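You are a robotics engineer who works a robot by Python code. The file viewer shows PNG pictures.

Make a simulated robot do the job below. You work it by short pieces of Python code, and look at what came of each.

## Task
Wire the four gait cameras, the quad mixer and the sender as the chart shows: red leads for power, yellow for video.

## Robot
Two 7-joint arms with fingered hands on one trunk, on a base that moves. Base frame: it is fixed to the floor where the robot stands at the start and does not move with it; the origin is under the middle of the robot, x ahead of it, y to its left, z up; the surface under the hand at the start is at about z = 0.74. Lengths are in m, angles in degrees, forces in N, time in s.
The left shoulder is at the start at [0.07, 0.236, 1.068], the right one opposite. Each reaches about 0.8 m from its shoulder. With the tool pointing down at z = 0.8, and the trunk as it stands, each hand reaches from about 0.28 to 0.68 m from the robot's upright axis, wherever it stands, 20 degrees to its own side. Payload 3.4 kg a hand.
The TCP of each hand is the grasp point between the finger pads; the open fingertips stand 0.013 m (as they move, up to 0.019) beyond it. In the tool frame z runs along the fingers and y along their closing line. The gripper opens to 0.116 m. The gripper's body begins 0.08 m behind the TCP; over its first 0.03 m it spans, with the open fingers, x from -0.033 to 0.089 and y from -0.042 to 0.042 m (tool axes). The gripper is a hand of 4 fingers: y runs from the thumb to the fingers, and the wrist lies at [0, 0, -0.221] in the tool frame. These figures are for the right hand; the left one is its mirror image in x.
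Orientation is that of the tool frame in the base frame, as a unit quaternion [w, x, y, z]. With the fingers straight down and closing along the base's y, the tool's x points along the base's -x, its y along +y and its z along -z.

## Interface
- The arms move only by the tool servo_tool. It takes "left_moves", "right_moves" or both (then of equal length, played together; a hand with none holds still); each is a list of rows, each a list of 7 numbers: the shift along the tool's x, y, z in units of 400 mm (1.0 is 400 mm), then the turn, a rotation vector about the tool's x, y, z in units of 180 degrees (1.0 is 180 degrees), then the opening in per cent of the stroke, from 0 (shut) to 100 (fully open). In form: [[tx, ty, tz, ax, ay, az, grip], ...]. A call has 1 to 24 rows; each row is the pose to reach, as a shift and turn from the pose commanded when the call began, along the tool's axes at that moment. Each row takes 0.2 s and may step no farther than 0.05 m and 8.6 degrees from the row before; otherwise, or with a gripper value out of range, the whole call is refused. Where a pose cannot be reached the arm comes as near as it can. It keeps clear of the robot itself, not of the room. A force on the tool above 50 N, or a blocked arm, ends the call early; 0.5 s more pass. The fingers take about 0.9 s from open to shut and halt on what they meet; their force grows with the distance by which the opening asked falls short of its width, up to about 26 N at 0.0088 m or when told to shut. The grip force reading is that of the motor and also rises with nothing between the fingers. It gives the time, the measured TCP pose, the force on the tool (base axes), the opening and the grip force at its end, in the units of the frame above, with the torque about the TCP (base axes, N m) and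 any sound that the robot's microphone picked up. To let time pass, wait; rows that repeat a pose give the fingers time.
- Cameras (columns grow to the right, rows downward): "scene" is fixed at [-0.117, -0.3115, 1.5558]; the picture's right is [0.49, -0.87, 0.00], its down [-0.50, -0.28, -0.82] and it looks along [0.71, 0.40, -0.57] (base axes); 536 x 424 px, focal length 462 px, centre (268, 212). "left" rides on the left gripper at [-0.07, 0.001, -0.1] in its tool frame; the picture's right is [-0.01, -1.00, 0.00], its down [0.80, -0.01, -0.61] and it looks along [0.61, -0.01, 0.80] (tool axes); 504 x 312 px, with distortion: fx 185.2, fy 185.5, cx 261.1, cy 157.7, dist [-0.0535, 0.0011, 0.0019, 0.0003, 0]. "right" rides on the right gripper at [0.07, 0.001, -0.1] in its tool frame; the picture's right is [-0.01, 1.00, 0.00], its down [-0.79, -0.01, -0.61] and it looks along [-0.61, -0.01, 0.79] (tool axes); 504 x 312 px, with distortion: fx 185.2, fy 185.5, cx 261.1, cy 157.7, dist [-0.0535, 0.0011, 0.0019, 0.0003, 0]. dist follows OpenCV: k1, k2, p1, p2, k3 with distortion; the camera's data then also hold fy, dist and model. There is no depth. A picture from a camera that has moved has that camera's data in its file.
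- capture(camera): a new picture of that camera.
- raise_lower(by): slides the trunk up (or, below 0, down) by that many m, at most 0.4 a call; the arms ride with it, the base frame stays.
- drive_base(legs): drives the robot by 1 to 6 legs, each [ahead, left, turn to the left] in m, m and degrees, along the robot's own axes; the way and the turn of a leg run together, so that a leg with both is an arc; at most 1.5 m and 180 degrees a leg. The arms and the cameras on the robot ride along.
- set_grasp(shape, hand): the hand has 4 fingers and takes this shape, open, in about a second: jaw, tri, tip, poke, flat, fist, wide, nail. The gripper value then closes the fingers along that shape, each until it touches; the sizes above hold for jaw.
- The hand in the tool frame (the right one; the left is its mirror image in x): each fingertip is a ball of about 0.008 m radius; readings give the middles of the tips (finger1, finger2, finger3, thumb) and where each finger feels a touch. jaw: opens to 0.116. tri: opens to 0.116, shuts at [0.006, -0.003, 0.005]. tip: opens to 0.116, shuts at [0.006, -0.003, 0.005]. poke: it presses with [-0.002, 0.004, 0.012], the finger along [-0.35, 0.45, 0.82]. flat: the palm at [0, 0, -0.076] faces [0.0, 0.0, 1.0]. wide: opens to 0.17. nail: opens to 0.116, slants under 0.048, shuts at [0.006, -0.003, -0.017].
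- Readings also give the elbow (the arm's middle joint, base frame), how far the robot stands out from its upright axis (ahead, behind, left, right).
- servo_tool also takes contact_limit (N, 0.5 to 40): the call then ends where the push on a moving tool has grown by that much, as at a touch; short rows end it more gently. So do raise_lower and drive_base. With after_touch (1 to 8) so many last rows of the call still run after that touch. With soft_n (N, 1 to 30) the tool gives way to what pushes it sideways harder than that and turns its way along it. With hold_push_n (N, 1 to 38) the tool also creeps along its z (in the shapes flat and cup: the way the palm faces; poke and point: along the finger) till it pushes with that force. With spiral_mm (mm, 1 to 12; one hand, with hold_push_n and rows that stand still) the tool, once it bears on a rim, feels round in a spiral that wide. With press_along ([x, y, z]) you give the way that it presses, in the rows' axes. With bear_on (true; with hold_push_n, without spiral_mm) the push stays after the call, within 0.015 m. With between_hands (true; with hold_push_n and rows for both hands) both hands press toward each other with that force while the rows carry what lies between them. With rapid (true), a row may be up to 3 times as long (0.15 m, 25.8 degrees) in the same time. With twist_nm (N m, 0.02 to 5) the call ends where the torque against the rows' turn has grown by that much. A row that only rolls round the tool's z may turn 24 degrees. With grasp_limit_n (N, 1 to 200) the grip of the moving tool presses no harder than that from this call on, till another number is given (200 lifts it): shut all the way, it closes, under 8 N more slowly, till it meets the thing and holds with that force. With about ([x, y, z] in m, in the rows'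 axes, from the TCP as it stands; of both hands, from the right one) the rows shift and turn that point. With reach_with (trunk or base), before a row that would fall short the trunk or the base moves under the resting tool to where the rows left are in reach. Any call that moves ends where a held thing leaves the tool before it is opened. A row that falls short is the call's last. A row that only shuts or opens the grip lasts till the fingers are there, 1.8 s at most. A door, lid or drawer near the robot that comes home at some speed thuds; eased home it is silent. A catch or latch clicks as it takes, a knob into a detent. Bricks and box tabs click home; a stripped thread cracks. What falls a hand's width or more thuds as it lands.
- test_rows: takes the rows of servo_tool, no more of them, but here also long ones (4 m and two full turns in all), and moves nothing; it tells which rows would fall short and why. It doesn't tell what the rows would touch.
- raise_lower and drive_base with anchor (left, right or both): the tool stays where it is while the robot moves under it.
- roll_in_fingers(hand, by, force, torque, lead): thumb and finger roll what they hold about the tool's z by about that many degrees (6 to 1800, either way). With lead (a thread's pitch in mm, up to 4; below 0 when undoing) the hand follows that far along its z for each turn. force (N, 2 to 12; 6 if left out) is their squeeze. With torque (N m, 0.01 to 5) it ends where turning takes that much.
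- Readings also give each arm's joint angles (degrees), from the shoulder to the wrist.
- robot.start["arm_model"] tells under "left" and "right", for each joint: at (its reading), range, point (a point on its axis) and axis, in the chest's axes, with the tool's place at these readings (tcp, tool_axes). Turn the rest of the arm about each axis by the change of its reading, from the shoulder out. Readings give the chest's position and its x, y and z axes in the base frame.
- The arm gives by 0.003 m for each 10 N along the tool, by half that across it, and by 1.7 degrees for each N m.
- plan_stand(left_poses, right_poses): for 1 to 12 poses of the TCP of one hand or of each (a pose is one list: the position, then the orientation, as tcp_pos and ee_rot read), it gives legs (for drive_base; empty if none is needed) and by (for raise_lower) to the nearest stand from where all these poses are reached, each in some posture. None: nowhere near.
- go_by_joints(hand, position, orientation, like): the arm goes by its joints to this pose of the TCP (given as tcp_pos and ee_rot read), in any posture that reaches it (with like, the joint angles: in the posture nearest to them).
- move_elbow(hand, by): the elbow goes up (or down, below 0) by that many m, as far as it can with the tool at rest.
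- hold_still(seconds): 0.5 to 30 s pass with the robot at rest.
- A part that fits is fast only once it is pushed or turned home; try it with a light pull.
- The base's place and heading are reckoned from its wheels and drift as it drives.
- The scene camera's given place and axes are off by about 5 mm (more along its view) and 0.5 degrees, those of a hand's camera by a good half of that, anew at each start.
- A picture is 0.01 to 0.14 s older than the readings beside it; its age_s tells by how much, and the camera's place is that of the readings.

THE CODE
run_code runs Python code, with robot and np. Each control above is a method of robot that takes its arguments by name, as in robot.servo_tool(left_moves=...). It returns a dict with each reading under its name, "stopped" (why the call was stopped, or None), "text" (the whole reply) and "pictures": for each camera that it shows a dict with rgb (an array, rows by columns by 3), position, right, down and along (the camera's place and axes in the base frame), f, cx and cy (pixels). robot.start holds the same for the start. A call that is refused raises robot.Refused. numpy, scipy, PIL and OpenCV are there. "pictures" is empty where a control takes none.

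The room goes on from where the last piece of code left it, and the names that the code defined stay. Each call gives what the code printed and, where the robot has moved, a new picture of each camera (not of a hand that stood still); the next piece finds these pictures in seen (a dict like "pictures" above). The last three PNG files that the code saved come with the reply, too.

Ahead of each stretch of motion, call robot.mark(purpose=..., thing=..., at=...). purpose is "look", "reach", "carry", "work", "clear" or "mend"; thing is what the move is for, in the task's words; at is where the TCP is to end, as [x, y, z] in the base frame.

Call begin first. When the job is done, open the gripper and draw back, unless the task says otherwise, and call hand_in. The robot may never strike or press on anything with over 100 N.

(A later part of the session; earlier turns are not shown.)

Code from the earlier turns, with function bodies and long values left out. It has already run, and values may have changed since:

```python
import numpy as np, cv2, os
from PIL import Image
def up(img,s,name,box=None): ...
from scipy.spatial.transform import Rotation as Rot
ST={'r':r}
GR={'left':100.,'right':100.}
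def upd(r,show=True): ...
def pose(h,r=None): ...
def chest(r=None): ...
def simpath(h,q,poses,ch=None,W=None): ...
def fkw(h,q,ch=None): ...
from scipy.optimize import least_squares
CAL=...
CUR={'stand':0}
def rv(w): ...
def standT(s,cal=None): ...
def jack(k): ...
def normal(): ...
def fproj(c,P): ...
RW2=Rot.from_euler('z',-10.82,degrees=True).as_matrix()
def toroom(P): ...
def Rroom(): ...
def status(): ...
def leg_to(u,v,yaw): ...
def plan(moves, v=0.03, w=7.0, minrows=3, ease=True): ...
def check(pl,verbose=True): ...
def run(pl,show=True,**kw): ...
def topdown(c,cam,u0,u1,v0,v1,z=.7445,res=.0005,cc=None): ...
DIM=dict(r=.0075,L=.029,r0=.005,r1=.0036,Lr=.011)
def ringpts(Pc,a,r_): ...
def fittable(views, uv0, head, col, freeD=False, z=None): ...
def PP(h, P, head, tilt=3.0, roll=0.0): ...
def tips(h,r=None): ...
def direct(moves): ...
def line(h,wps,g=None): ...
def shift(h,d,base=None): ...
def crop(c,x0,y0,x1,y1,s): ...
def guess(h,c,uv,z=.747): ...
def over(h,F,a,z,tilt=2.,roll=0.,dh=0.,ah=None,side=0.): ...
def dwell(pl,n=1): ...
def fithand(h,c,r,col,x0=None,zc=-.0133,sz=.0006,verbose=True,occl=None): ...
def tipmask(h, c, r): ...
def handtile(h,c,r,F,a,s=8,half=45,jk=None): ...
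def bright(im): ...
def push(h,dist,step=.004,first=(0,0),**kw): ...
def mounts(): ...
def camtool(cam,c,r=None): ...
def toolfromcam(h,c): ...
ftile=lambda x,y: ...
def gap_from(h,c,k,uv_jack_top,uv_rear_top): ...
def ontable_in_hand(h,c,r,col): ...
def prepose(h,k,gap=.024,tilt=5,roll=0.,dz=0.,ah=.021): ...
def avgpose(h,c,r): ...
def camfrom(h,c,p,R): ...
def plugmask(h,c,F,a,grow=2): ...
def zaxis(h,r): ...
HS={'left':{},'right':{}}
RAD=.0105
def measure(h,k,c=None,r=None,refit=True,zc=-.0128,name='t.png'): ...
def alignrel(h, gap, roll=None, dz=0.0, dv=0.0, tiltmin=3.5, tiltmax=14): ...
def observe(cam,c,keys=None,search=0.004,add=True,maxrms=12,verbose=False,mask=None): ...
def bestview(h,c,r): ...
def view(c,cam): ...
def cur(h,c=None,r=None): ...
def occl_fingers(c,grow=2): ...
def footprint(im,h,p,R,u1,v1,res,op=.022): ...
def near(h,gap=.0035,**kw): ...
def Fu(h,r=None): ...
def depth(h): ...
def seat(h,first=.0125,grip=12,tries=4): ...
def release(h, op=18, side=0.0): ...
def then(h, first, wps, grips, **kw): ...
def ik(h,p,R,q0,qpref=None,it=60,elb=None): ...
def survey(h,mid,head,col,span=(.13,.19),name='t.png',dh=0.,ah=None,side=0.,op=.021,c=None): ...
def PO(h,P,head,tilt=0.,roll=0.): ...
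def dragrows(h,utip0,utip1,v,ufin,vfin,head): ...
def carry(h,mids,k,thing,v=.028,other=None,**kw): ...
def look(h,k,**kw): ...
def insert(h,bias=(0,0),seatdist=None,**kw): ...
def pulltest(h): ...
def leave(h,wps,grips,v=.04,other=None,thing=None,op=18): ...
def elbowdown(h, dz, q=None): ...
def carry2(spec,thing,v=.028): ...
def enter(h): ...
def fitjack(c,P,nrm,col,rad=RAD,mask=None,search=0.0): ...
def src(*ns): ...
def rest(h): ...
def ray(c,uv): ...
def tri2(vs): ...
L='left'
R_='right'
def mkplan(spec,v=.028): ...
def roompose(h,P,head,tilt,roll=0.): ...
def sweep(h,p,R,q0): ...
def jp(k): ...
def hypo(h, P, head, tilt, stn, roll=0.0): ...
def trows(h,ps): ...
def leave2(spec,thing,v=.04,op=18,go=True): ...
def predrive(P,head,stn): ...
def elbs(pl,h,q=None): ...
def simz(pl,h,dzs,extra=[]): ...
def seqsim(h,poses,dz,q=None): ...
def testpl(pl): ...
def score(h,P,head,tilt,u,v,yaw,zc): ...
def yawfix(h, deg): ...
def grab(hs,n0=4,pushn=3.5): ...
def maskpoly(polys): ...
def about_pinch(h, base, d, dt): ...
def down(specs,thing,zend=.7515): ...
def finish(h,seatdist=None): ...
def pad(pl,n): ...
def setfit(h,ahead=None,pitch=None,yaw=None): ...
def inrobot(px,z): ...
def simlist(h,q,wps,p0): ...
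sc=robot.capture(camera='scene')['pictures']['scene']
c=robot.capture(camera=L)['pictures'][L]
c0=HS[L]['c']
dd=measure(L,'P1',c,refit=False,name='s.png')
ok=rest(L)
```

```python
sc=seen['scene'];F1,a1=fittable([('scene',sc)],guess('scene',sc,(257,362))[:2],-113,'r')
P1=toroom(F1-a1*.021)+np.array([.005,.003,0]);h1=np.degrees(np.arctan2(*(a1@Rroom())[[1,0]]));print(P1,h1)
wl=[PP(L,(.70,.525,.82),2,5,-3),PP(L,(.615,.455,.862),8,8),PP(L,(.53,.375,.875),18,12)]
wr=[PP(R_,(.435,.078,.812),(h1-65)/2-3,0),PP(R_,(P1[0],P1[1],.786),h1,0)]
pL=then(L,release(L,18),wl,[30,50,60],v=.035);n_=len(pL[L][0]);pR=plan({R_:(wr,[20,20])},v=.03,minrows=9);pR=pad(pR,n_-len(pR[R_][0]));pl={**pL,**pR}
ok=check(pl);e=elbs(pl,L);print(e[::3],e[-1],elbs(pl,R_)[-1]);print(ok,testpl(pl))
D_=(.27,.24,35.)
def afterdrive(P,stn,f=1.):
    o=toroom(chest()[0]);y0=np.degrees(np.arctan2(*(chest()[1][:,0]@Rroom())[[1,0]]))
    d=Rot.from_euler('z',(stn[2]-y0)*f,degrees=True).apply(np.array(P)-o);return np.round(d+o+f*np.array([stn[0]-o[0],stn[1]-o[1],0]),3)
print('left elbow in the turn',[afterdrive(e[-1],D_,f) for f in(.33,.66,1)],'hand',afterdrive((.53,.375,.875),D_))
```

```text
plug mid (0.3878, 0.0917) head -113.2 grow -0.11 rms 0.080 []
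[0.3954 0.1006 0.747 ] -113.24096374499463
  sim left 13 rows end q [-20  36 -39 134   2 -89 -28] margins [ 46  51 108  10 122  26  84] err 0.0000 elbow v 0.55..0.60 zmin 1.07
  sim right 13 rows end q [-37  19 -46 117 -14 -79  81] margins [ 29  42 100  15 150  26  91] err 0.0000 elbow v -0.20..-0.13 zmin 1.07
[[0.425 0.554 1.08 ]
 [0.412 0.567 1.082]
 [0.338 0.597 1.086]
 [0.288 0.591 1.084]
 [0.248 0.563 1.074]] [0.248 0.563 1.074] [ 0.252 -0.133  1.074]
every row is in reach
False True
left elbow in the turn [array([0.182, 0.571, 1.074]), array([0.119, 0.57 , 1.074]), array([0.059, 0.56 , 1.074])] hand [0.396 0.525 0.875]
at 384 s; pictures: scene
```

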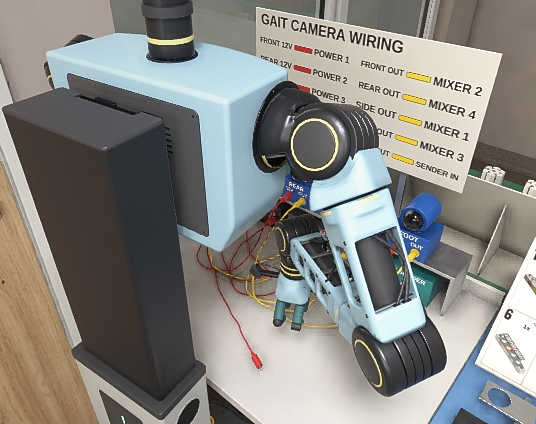

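```python
ps,g=release(L,18);ps.append(wl[0]);g.append(26)
q1=simpath(L,ST['r']['left_joint angles'],ps)[-1][0]
for dz in(-.01,-.018,-.025):
    q2=elbowdown(L,dz,q1);print(dz,np.round(q2));q3=simlist(L,q2,wl[1:],wl[0]);el=toroom(fkw(L,q3)[2][3]);print('     turn',[afterdrive(el,D_,f) for f in(.33,.66,1)])
```

```text
-0.01 [  8.  34. -22.  89.  36. -80. -78.]
   q [-25  31 -34 134  -1 -89 -35] vmax at [0.324 0.576 1.07 ] end [0.228 0.539 1.068] margins [ 41  54 113  10 129  26  98] err 0.0000
     turn [array([0.167, 0.545, 1.068]), array([0.108, 0.541, 1.068]), array([0.052, 0.529, 1.068])]
-0.018 [  7.  31. -19.  89.  33. -81. -80.]
   q [-27  27 -31 134  -3 -89 -39] vmax at [0.333 0.563 1.062] end [0.216 0.522 1.066] margins [ 39  50 116  10 132  26  96] err 0.0000
     turn [array([0.158, 0.526, 1.066]), array([0.102, 0.522, 1.066]), array([0.05 , 0.509, 1.066])]
-0.025 [  6.  27. -15.  89.  30. -83. -83.]
   q [-30  22 -29 134  -6 -88 -44] vmax at [0.345 0.548 1.055] end [0.204 0.501 1.064] margins [ 36  45 118  10 135  26  93] err 0.0000
     turn [array([0.149, 0.503, 1.064]), array([0.097, 0.498, 1.064]), array([0.048, 0.484, 1.064])]
at 384 s; pictures: none, as the robot has not moved
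```

```python
robot.mark(purpose="clear",thing="plug in POWER 1",at=[float(x) for x in wl[-1][0]])
run(direct({L:(ps,g)}),show=False)
upd(robot.move_elbow(hand='left',by=-0.021),False)
pL=plan({L:(wl[1:],[50,60])},v=.03,minrows=10);n_=len(pL[L][0]);pR=plan({R_:(wr,[20,20])},v=.03,minrows=n_);n_=max(n_,len(pR[R_][0]))
pl={**dwell(pL,n_-len(pL[L][0])),**dwell(pR,n_-len(pR[R_][0]))}
assert check(pl) and testpl(pl)
robot.mark(purpose="reach",thing="red lead for FRONT 12V, free plug",at=[float(x) for x in wr[-1][0]]);run(pl)
```

```text
sim left 10 rows end q [-28  27 -31 134  -3 -89 -39] margins [ 38  50 116  10 132  26  95] err 0.0000 elbow v 0.52..0.56 zmin 1.06
  sim right 10 rows end q [-37  19 -46 117 -14 -79  81] margins [ 29  42 100  15 150  26  91] err 0.0000 elbow v -0.19..-0.13 zmin 1.07
every row is in reach
t 389.4 stopped: None | base [0.3157, 0.1257, -3.3] chest [0.3158, 0.1272, 1.2985] {"left joints allow a turn about the tool's z of": [220.0, -90.0], "right joints allow a turn about the tool's z of": [100.0, -340.0]}
  left uvz [0.5167 0.37   0.8583] q [-28  26 -31 134  -4 -89 -40] elb [0.214 0.519 1.067] F [ 0.  -0.2 -0.5] open 0.0689 gf 0.2
  right uvz [0.4013 0.1173 0.7699] q [-37  19 -46 118 -15 -79  80] elb [ 0.25  -0.132  1.075] F [-0.8  0.7 -0.1] open 0.0227 gf 0.1
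  miss left [ 1.  -0.4  3.9] mm [-0.1 -0.1  0. ]
  miss right [-1.5 -0.8  0.9] mm [ 0.3 -0.  -0. ]
at 389 s; pictures: scene, right, left
```

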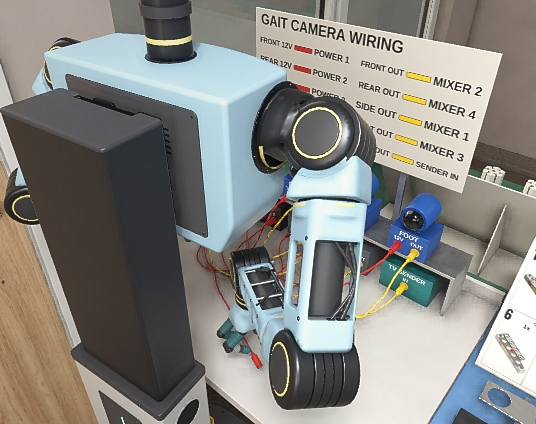

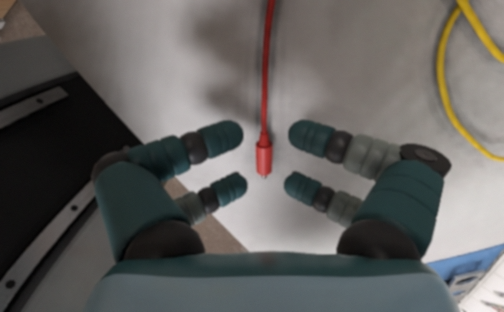

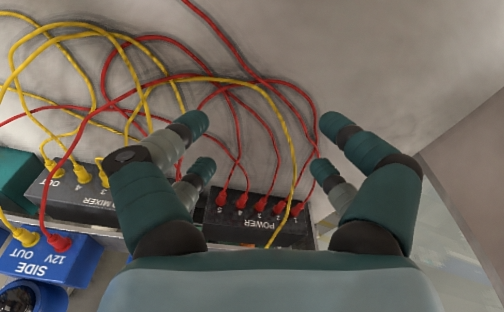

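```python
cr=robot.capture(camera='right')['pictures']['right']
F,a=survey('right',guess('right',cur('right',cr),(264,159))[:2],-113,'r',c=cr,name='t.png',span=(.08,.11))
down({R_:dict(op=19)},'red lead for FRONT 12V, free plug')
ok=grab([R_]);print(ok)
wr=[shift(R_,(0.002,.003,.014)),PP(R_,(.44,.105,.795),-95,0),PP(R_,(.495,.105,.83),-62,1),PP(R_,(.525,.115,.848),-36,2)]
pl=dwell(plan({R_:line(R_,wr)},v=.028));print(check(pl),testpl(pl))
print([afterdrive((.525,.115,.848),D_,f) for f in(.5,1)],'elbow',[afterdrive(elbs(pl,R_)[-1],D_,f) for f in(0,.5,1)],'left elbow',[afterdrive(toroom(ST['r']['left_elbow']),D_,f) for f in(.33,.66,1)],leg_to(*D_))
```

```text
plug mid (0.3911, 0.0939) head -114.1 grow -0.31 rms 0.079 []
  right tips z [0.7486 0.7485 0.7481 0.7481] y [ 0.008   0.0144 -0.0142 -0.0058] ysum 28.6 F [-0.9, 1.5, 4.8] gf 2.5 open 0.0021 zaxis None [None, [-0.0184, 0.0069, -0.0161], None, [0.0177, -0.0029, -0.0092]] None 392.5
False
  sim right 15 rows end q [ -4  28 -57 123   9 -97  15] margins [ 31  40  90  21 150  18  91] err 0.0000 elbow v -0.15..-0.12 zmin 1.04
every row is in reach
True True
[array([0.527, 0.204, 0.848]), array([0.514, 0.294, 0.848])] elbow [array([ 0.392, -0.153,  1.046]), array([ 0.462, -0.088,  1.046]), array([ 0.521, -0.005,  1.046])] left elbow [array([0.158, 0.523, 1.062]), array([0.104, 0.52 , 1.062]), array([0.052, 0.508, 1.062])] [0.008782940871299886, 0.06310500893660205, 27.63153519649536]
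at 393 s; pictures: scene, right, t.png
```

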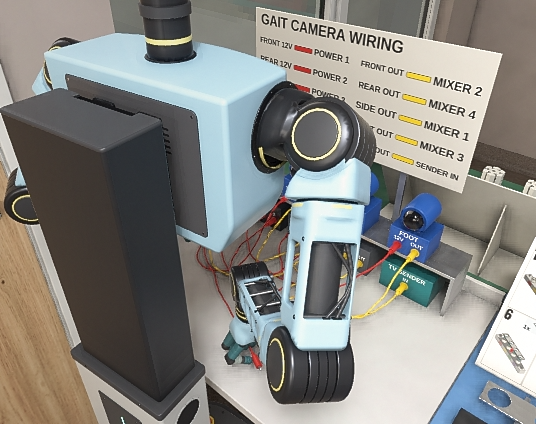

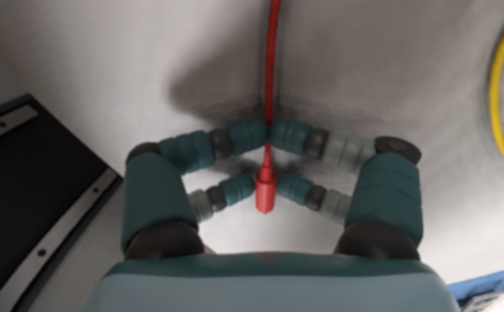

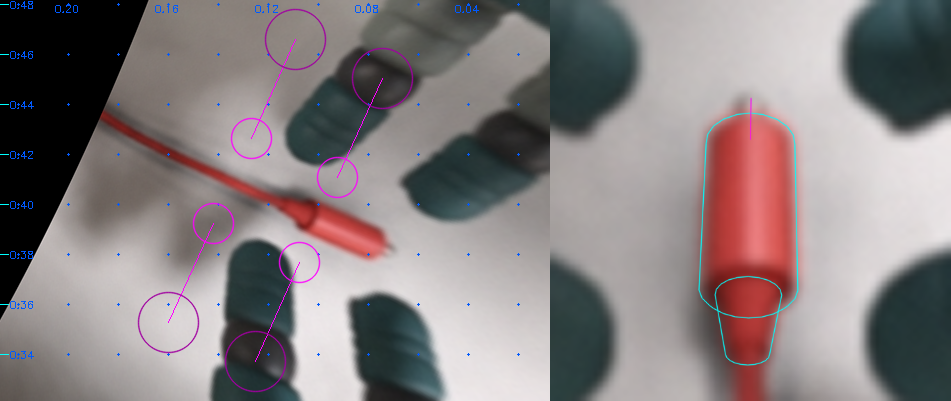

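```python
def regrab(h,pushn=2.5,n=3):
    r=upd(robot.servo_tool(**{h+'_moves':[[0,0,0,0,0,0,0]]*n},hold_push_n=pushn,grasp_limit_n=5),False);tz=tips(h)[:,2];y=np.array(r[h+'_fingertips'])[:,1]
    print(' ',h,'tips z',tz,'y',y,'ysum %.1f'%((y[1]-y[2])*1000),'F',r[h+'_contact_force'],'gf',r[h+'_grasp_force'],'open',r[h+'_opening'],'zaxis',zaxis(h,r),r.get(h+'_touch'),r['stopped'])
regrab(R_)
c=robot.capture(camera=R_)['pictures'][R_];Image.fromarray(np.hstack([bright(crop(seen[R_],218,155,308,245,8)),bright(crop(c,218,155,308,245,8))])).save('t.png')
```

```text
right tips z [0.7481 0.7487 0.7486 0.7476] y [ 0.008   0.0126 -0.0137 -0.0058] ysum 26.3 F [-0.8, -0.1, 2.6] gf 4.5 open 0.002 zaxis -0.01749884615384616 [None, [-0.0178, 0.0065, -0.0181], [-0.0189, -0.0068, -0.017], [0.0185, -0.0012, -0.012]] None
at 394 s; pictures: scene, t.png
```

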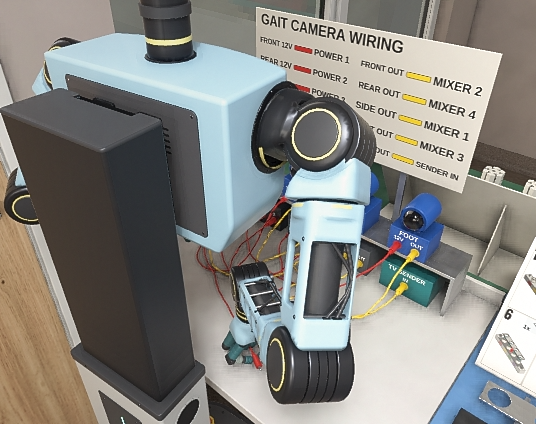

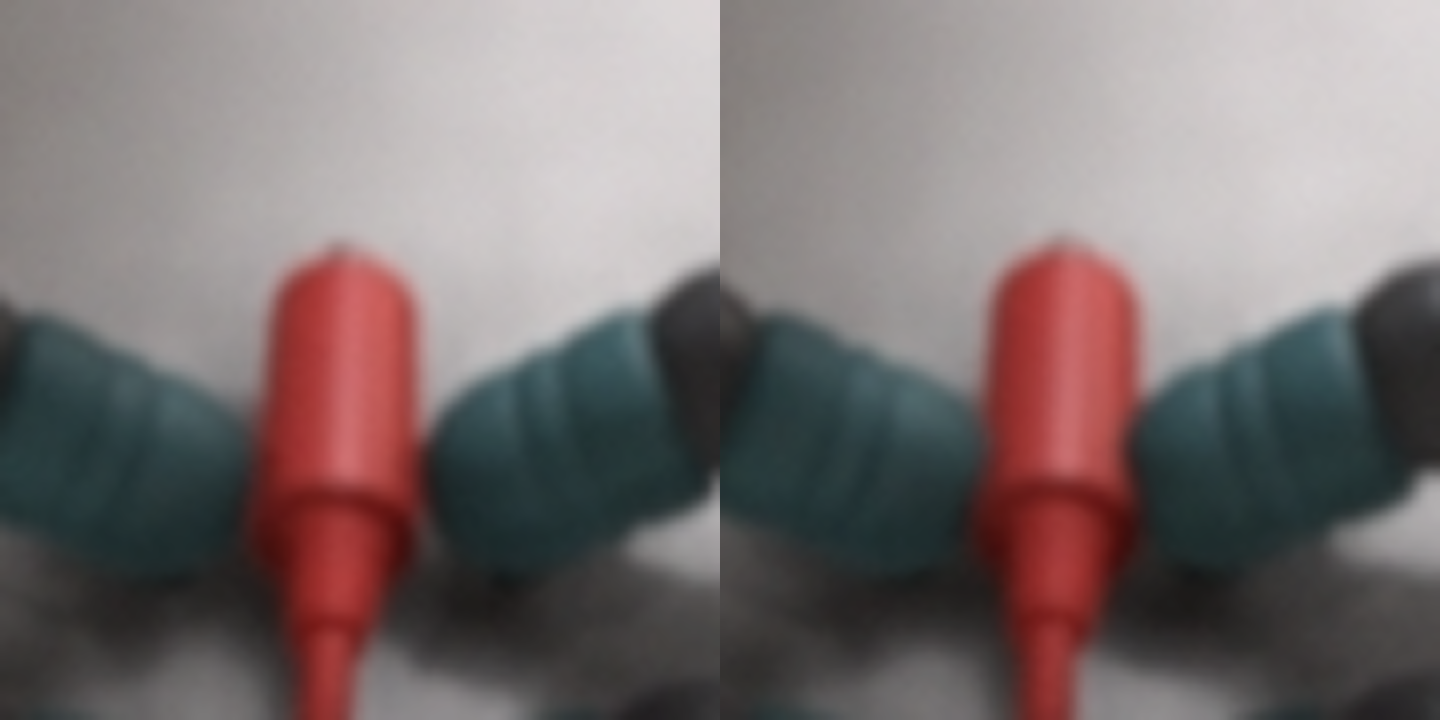

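```python
wr=[shift(R_,(0.002,.003,.014)),PP(R_,(.44,.105,.795),-95,0),PP(R_,(.495,.105,.83),-62,1),PP(R_,(.525,.115,.848),-36,2)]
pl=plan({R_:line(R_,wr)},v=.028);assert check(pl)
robot.mark(purpose="carry",thing="red lead to FRONT 12V",at=[float(x) for x in prepose(R_,'F12',tilt=4,roll=-3)[0]]);r=run(pl)
print(r.get('right_touch'))
if r.get('right_touch') and not r['stopped']:r=upd(robot.drive_base(legs=[leg_to(*D_)]))
```

```text
sim right 14 rows end q [ -4  28 -57 123   9 -97  15] margins [ 31  40  90  21 150  18  91] err 0.0000 elbow v -0.15..-0.12 zmin 1.04
t 397.0 stopped: None | base [0.3157, 0.1257, -3.3] chest [0.3164, 0.1283, 1.2994] {'right_touch': [None, [-0.0177, 0.0067, -0.0173], [-0.0188, -0.0074, -0.0169], None], "right joints allow a turn about the tool's z of": [140.0, -260.0]}
  left uvz [0.5171 0.37   0.8581] q [-28  26 -31 134  -4 -89 -40] elb [0.216 0.519 1.062] F [ 0.3  0.1 -0.5] open 0.0689 gf 0.1
  right uvz [0.5099 0.1259 0.8296] q [ -5  28 -56 123   8 -97  15] elb [ 0.387 -0.155  1.05 ] F [ 0.2  0.6 -0.3] open 0.0013 gf 5.5
  miss right [-0.2  0.1 -0.7] mm [-0.1  0.1 -0.3]
[None, [-0.0177, 0.0067, -0.0173], [-0.0188, -0.0074, -0.0169], None]
t 398.9 stopped: None | base [0.314, 0.19, 23.4] chest [0.3132, 0.1928, 1.2997] {'right_touch': [None, [-0.0177, 0.0068, -0.0163], [-0.0191, -0.0066, -0.0179], None]}
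  left uvz [0.3906 0.5177 0.8574] q [-28  26 -31 134  -4 -89 -40] elb [0.054 0.512 1.064] F [ 0.7  0.1 -0.3] open 0.0689 gf 0.0
  right uvz [0.4953 0.2973 0.83  ] q [ -5  28 -56 123   8 -97  15] elb [ 0.513 -0.006  1.047] F [-0.  -0.8 -0.2] open 0.0013 gf 5.3
at 399 s; pictures: scene, right, left
```

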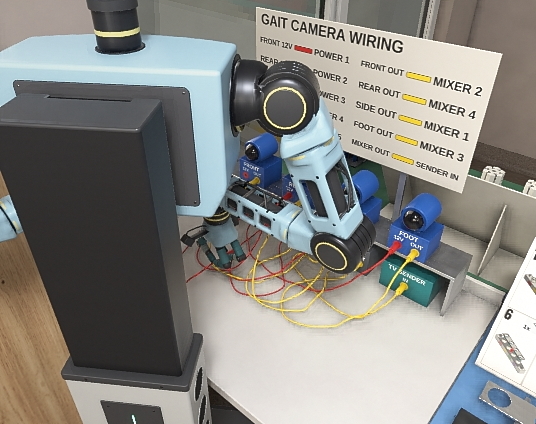

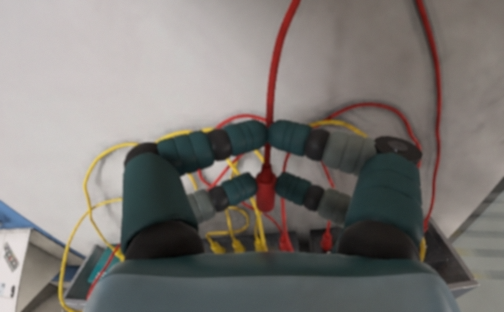

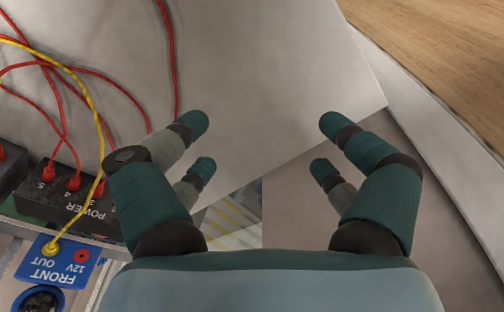

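```python
CAL['stand'][4]=CAL['stand'][3].copy();CUR['stand']=4
cl=robot.capture(camera='left')['pictures']['left']
o_=observe('left',cl,keys=['F12'],search=.014,add=False);print({k:(np.round(f['d']*1000,1),round(f['amp']),round(f['rms'],1),f['uv']) for k,f in o_.items()})
vv=view(cl,'left');im=cv2.resize(cl['rgb'],None,fx=3,fy=3,interpolation=cv2.INTER_CUBIC)
for k in('F12','FO','P1','P2','P3','P4','P5','M12'):
    x,y=(fproj(vv,np.array([jack(k)]))[0]+.5)*3;cv2.circle(im,(int(x),int(y)),4,(0,255,0),-1)
Image.fromarray(im[380:,:600]).resize((1200,1112),Image.LANCZOS).save('t.png')
wr=[PP(R_,(.565,.355,.885),-4,3),PP(R_,(.625,.435,.90),0,4,-2),PP(R_,(.678,.475,.89),0,4,-3),prepose(R_,'F12',tilt=4,dz=-.001,roll=-3,gap=.027)]
pl=dwell(plan({R_:line(R_,wr)},v=.026));print(check(pl),testpl(pl),elbs(pl,R_)[-1])
```

```text
{'F12': (array([-5.2, -0.5]), 169, np.float64(5.2), array([ 81.1185, 255.4587]))}
  sim right 14 rows end q [ 36   2 -48  70  22 -96 -13] margins [ 62  25  91  21 142   8 159] err 0.0000 elbow v 0.00..0.19 zmin 1.04
every row is in reach
True True [0.598 0.194 1.089]
at 399 s; pictures: scene, t.png
```

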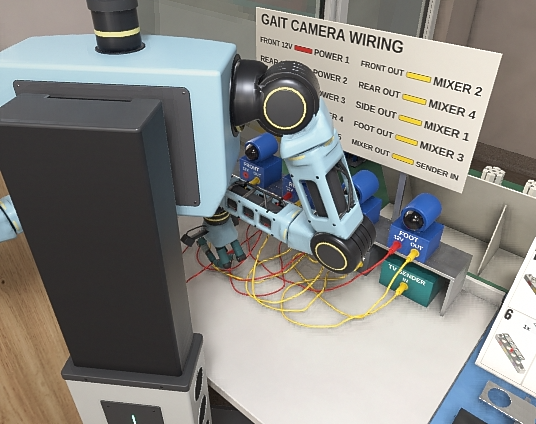

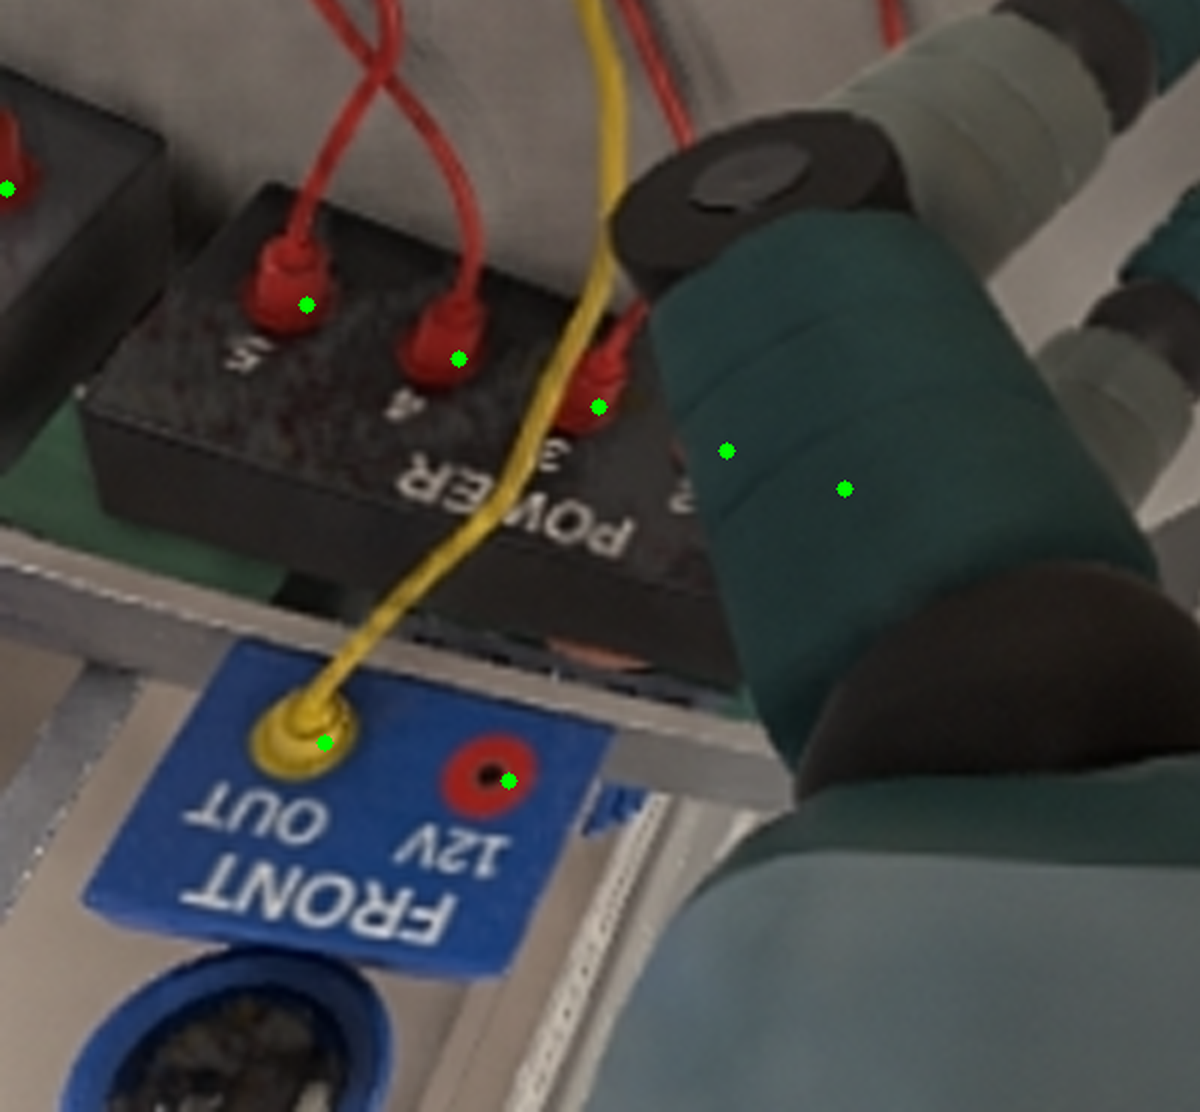

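```python
f=o_['F12'];x3=CAL['stand'][3].copy();bp=np.r_[ST['r']['robot x, y, heading'][:2],0];c0=np.array([.78,.1,0])
def standfrom(dth,du=0,dv=0):
    R3,t3=standT(3);Bw=R3@bp+t3;Rn=rv(np.array([0,0,x3[2]+dth]));t=Bw+RW2@np.array([du,dv,0])-Rn@bp;e=t-(c0-Rn@c0);return np.array([e[0],e[1],x3[2]+dth])
def res(x):
    CAL['stand'][4]=standfrom(*x);return np.r_[(fproj(view(cl,'left'),np.array([jack('F12')]))[0]-f['uv'])/.3,x[0]/.01,x[1]/.0025,x[2]/.0025]
s=least_squares(res,[0,0,0],x_scale=.001);res(s.x);print(np.degrees(s.x[0]),s.x[1:],CAL['stand'][4],np.round(s.fun,2))
wr=[PP(R_,(.565,.355,.885),-4,3),PP(R_,(.625,.435,.90),0,4,-2),PP(R_,(.676,.475,.89),0,4,-3),prepose(R_,'F12',tilt=4,dz=-.001,roll=-3,gap=.027)]
pl=dwell(plan({R_:line(R_,wr)},v=.026));assert check(pl) and testpl(pl)
HS[R_]['roll']=-3.
robot.mark(purpose="carry",thing="red lead to FRONT 12V",at=[float(x) for x in wr[-1][0]]);run(pl)
```

```text
0.3854337030711873 [0.0018 0.0017] [-0.0001 -0.0005  0.0041] [-0.08  0.97  0.67  0.72  0.68]
  sim right 13 rows end q [ 35   3 -47  71  22 -97 -13] margins [ 62  26  91  21 142   8 159] err 0.0000 elbow v 0.01..0.19 zmin 1.04
every row is in reach
t 402.6 stopped: None | base [0.314, 0.19, 23.4] chest [0.3137, 0.1922, 1.3006] {'right_touch': [None, [-0.0179, 0.0073, -0.0173], [-0.0195, -0.0058, -0.0173], None], "right joints allow a turn about the tool's z of": [100.0, -180.0]}
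  left uvz [0.3898 0.5214 0.8572] q [-28  26 -31 134  -4 -89 -40] elb [0.054 0.513 1.066] F [-0.7 -0.1 -0.2] open 0.0689 gf 0.1
  right uvz [0.6942 0.4771 0.8644] q [ 34   4 -47  73  22 -97 -13] elb [0.6   0.19  1.085] F [-0.3  0.3 -0.3] open 0.0012 gf 4.8
  miss right [0.4 0.3 0.2] mm [ 0.3 -0.3 -0.1]
at 403 s; pictures: scene, right
```

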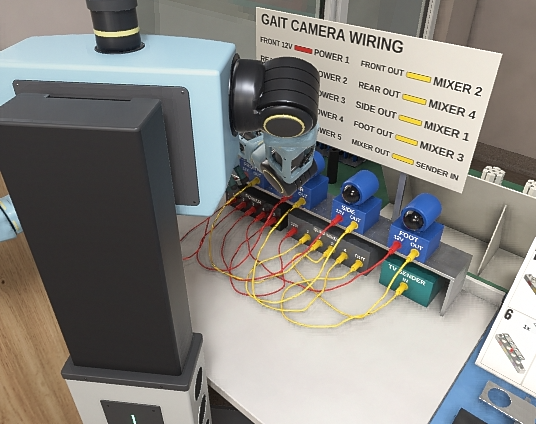

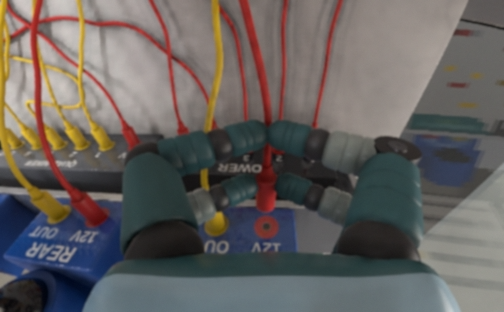

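```python
c=seen[R_];o2=observe('right',c,keys=['F12'],search=.008,add=False);f2=o2['F12'];print(np.round(f2['d']*1000,1))
cc0=cur(R_,c)
def res(x):
    CAL['stand'][4]=standfrom(*x);return np.r_[(fproj(view(cl,'left'),np.array([jack('F12')]))[0]-f['uv'])/.5,(fproj(cc0,np.array([jack('F12')]))[0]-f2['uv'])/.7,x[0]/.01,x[1]/.003,x[2]/.003]
s=least_squares(res,s.x,x_scale=.001);res(s.x);print(np.degrees(s.x[0]),s.x[1:],CAL['stand'][4],np.round(s.fun,2))
d=measure(R_,'F12',c,zc=-.0146)
```

```text
[ 0.2 -0.2]
0.3559090056580608 [0.0001 0.0012] [-0.0019 -0.0009  0.0036] [ 0.74  1.04 -0.69 -0.05  0.62  0.05  0.4 ]
  in hand right ahead 22.3 y 1.3 z -14.6 yaw -1.6 pitch(down) 4.1 grow 0.00 rms 0.058 touch [[-0.0179, 0.0073, -0.0173], [-0.0195, -0.0058, -0.0173]]
  axis z from touch -0.016764090909090906
  ring d [-0.1 -0.4] amp 93 rms 0.2 rad 0.0109 n 38 | pin-jack mm [-27.   -0.8   1.6] axis yaw -1.6 up 0.3
at 403 s; pictures: t.png
```

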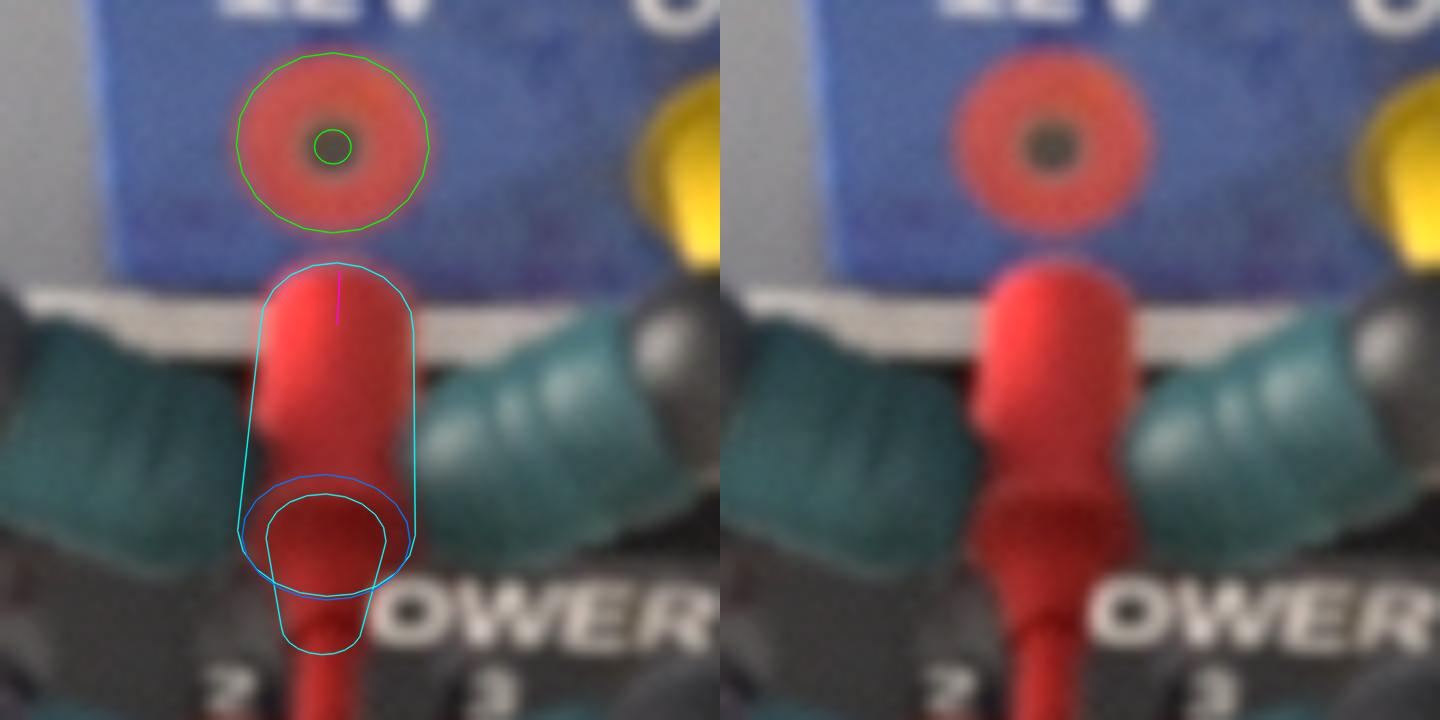

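```python
ok=insert('right',bias=(0,-.0003));print(ok);status()
```

```text
ring d [-0.7  0. ] amp 54 rms 0.2 rad 0.0108 n 29 | pin-jack mm [-5.  -0.1 -0.6] axis yaw -0.0 up -0.4
  enter: depth 3.6 F [-6.7 -1.5 -0.7] gf 4.8  None
  went [6.6 1.  1.5] F [-13.1  -0.2   0.4] M [-0.07, -0.23, 0.02] gf 12.2 |  {'right_touch': [None, [-0.017, 0.0073, -0.0168], [-0.019, -0.007, -0.0163], None], 'heard': 'snap'}
  seat: depth 10.2
  pull 6.8 mm -> -3.6 N None
  pull 9.5 mm -> 2.3 N None
True
t 408.2 stopped: None | base [0.3141, 0.19, 23.4] chest [0.3143, 0.1937, 1.2991] {'right_touch': [None, [-0.0186, 0.007, -0.0171], [-0.0188, -0.006, -0.0171], None], "right joints allow a turn about the tool's z of": [130.0, -170.0]}
  left uvz [0.3894 0.5205 0.8563] q [-28  26 -31 134  -4 -89 -40] elb [0.054 0.512 1.066] F [ 0.4  0.1 -0.1] open 0.0689 gf 0.1
  right uvz [0.7283 0.4764 0.8631] q [ 38   4 -46  66  24 -94 -18] elb [0.61  0.199 1.098] F [2.3 1.2 1.3] open 0.0008 gf 12.4
at 408 s; pictures: scene, right, a.png
```

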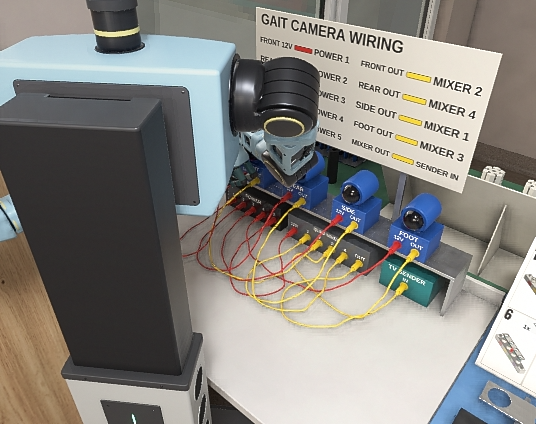

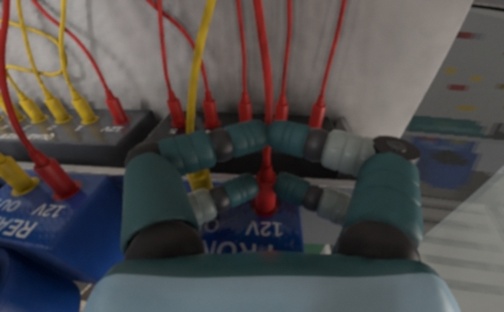

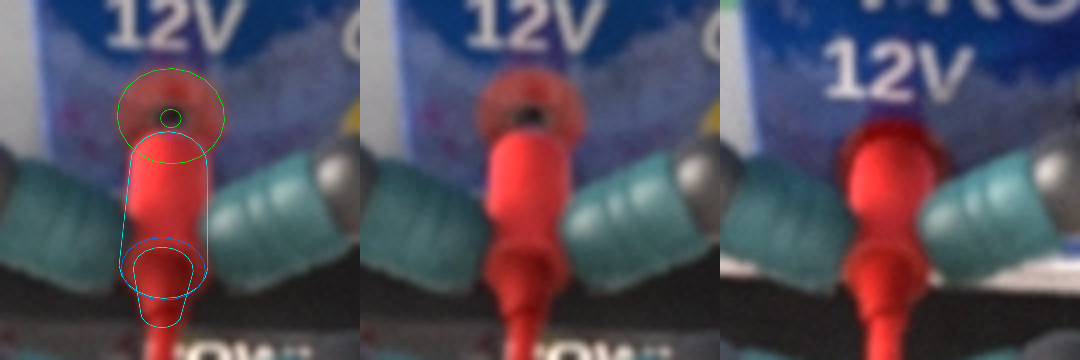

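```python
scA=seen['scene']
wr=[PP(R_,(.70,.47,.912),0,6,-2),PP(R_,(.625,.40,.93),0,12),PP(R_,(.565,.29,.935),0,18)]
pl=then(R_,release(R_,18),wr,[24,70,100],v=.035);n_=len(pl[R_][0])
pl[L]=([pose(L)]*n_,np.linspace(GR[L],100,n_+1)[1:])
print(check(pl),testpl(pl),elbs(pl,R_)[-1])
```

```text
sim right 13 rows end q [  16   37  -72  137   10 -111   20] margins [ 82  26  75   7 139   4 152] err 0.0000 elbow v 0.01..0.20 zmin 1.05
  sim left 13 rows end q [-27  26 -31 134  -4 -89 -40] margins [ 39  49 116  10 160  26 132] err 0.0000 elbow v 0.51..0.51 zmin 1.06
every row is in reach
True True [0.601 0.013 1.076]
at 408 s; pictures: scene
```

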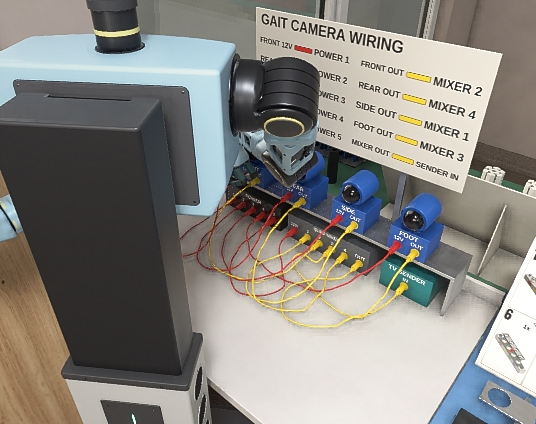

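```python
wr=[PP(R_,(.70,.47,.912),0,6,-2),PP(R_,(.63,.40,.92),0,14),PP(R_,(.575,.29,.92),0,20)]
pl=then(R_,release(R_,18),wr,[24,70,100],v=.035);n_=len(pl[R_][0])
pl[L]=([pose(L)]*n_,np.linspace(GR[L],100,n_+1)[1:])
assert check(pl) and testpl(pl)
robot.mark(purpose="clear",thing="plug in FRONT 12V; hands clear of the wiring",at=[float(x) for x in wr[-1][0]]);r=run(pl)
up(scA['rgb'],5,'t.png',(180,160,460,345))
```

```text
sim right 13 rows end q [   4   34  -63  134   -1 -108   11] margins [ 70  26  84  10 139   6 153] err 0.0000 elbow v -0.00..0.20 zmin 1.05
  sim left 13 rows end q [-27  26 -31 134  -4 -89 -40] margins [ 39  49 116  10 160  26 132] err 0.0000 elbow v 0.51..0.51 zmin 1.06
every row is in reach
t 412.0 stopped: None | base [0.314, 0.19, 23.4] chest [0.3135, 0.1927, 1.2991] {"left joints allow a turn about the tool's z of": [220.0, -90.0], "right joints allow a turn about the tool's z of": [180.0, -260.0]}
  left uvz [0.3881 0.5197 0.8563] q [-28  26 -31 134  -4 -89 -40] elb [0.053 0.51  1.065] F [ 0.3  0.5 -0.5] open 0.116 gf 0.0
  right uvz [0.5631 0.2885 0.8964] q [   4   35  -63  134   -2 -108   10] elb [ 0.562 -0.004  1.06 ] F [-0.5 -0.3  0.1] open 0.1152 gf 0.0
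  miss right [ 0.1 -1.5 -1.1] mm [ 0.2 -0.3  0.3]
  miss left [-1.3 -0.9  0. ] mm [0. 0. 0.]
at 412 s; pictures: scene, right, left, t.png
```

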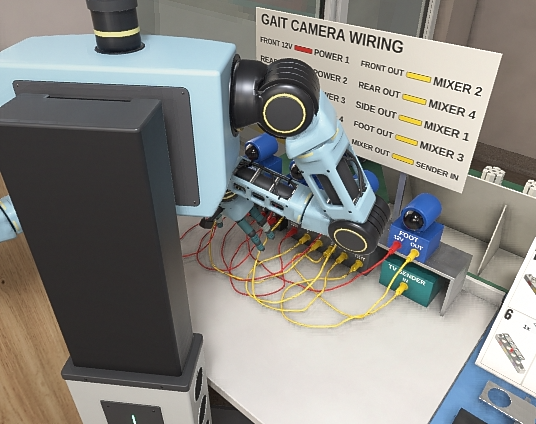

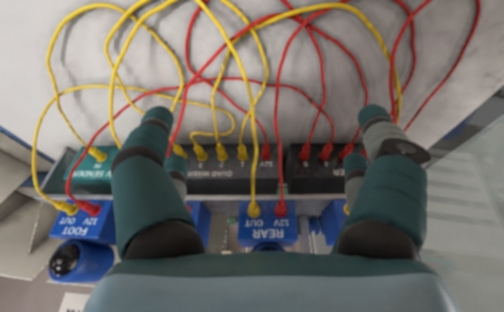

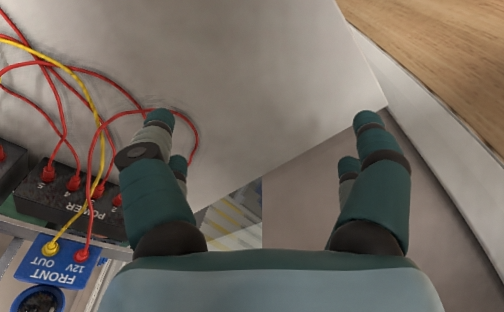

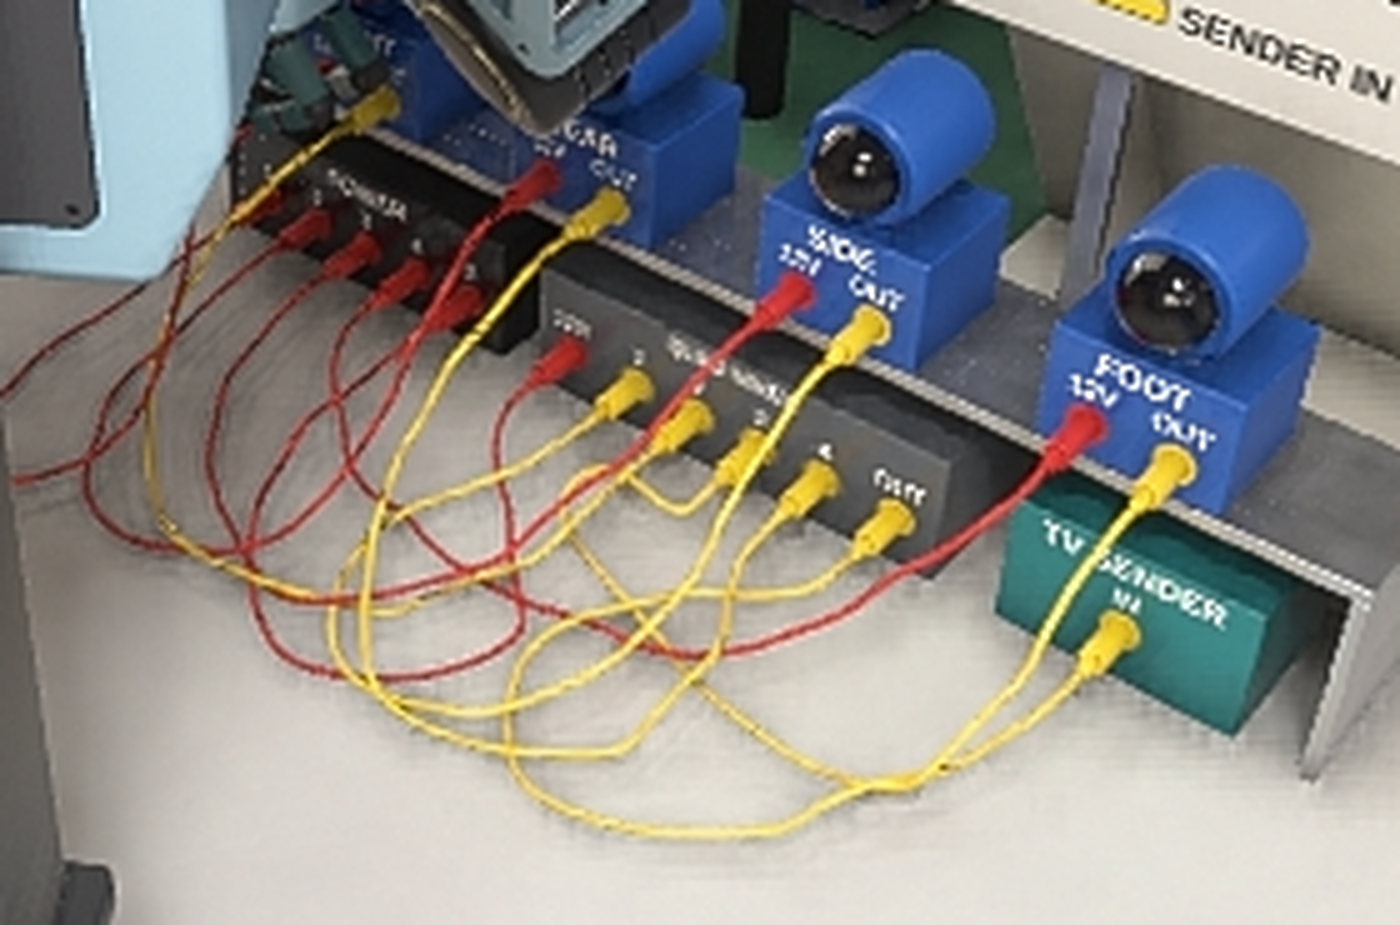

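```python
def tilesfor(cc,keys,half,s):
    out=[]
    for k in keys:
        n=normal();Jk=jack(k);ctr=fproj(cc,np.array([Jk-n*.014]))[0]
        x0,y0=ctr-half;M=np.array([[s,0,-x0*s+.5*s-.5],[0,s,-y0*s+.5*s-.5]],float)
        im=cv2.warpAffine(cc['rgb'],M,(2*half*s,2*half*s),flags=cv2.INTER_CUBIC);im=bright(im);T_=lambda uv:np.round((uv@M[:,:2].T+M[:,2])*8).astype(np.int32)
        cv2.polylines(im,[T_(fproj(cc,ringpts(Jk-n*DIM['L'],n,DIM['r'])))],True,(0,255,255),1,cv2.LINE_AA,3)
        cv2.polylines(im,[T_(fproj(cc,ringpts(Jk,n,RAD)))],True,(0,255,0),1,cv2.LINE_AA,3)
        cv2.putText(im,k,(4,16),0,.55,(255,255,255),2);out.append(im)
    return out
CUR['stand']=4
# the scene camera is fixed to the room: use the calibration of the first stand for it
sv=CUR['stand'];CUR['stand']=0;svw=view(scA,'scene');ks=['P1','P2','P3','P4','P5','M12','M1','M2','M3','M4','MO','SI','FO','R12','RO','S12','SO','T12','TO','F12']
T=tilesfor(svw,ks,13,11);CUR['stand']=sv
Image.fromarray(np.vstack([np.hstack(T[i:i+5]) for i in range(0,20,5)])).save('t.png')
Image.fromarray(bright(crop(seen['right'],20,110,420,270,4))).save('s.png')
Image.fromarray(bright(crop(seen['left'],0,130,150,300,6))).save('a.png')
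```

```text
at 412 s; pictures: t.png, s.png, a.png
```

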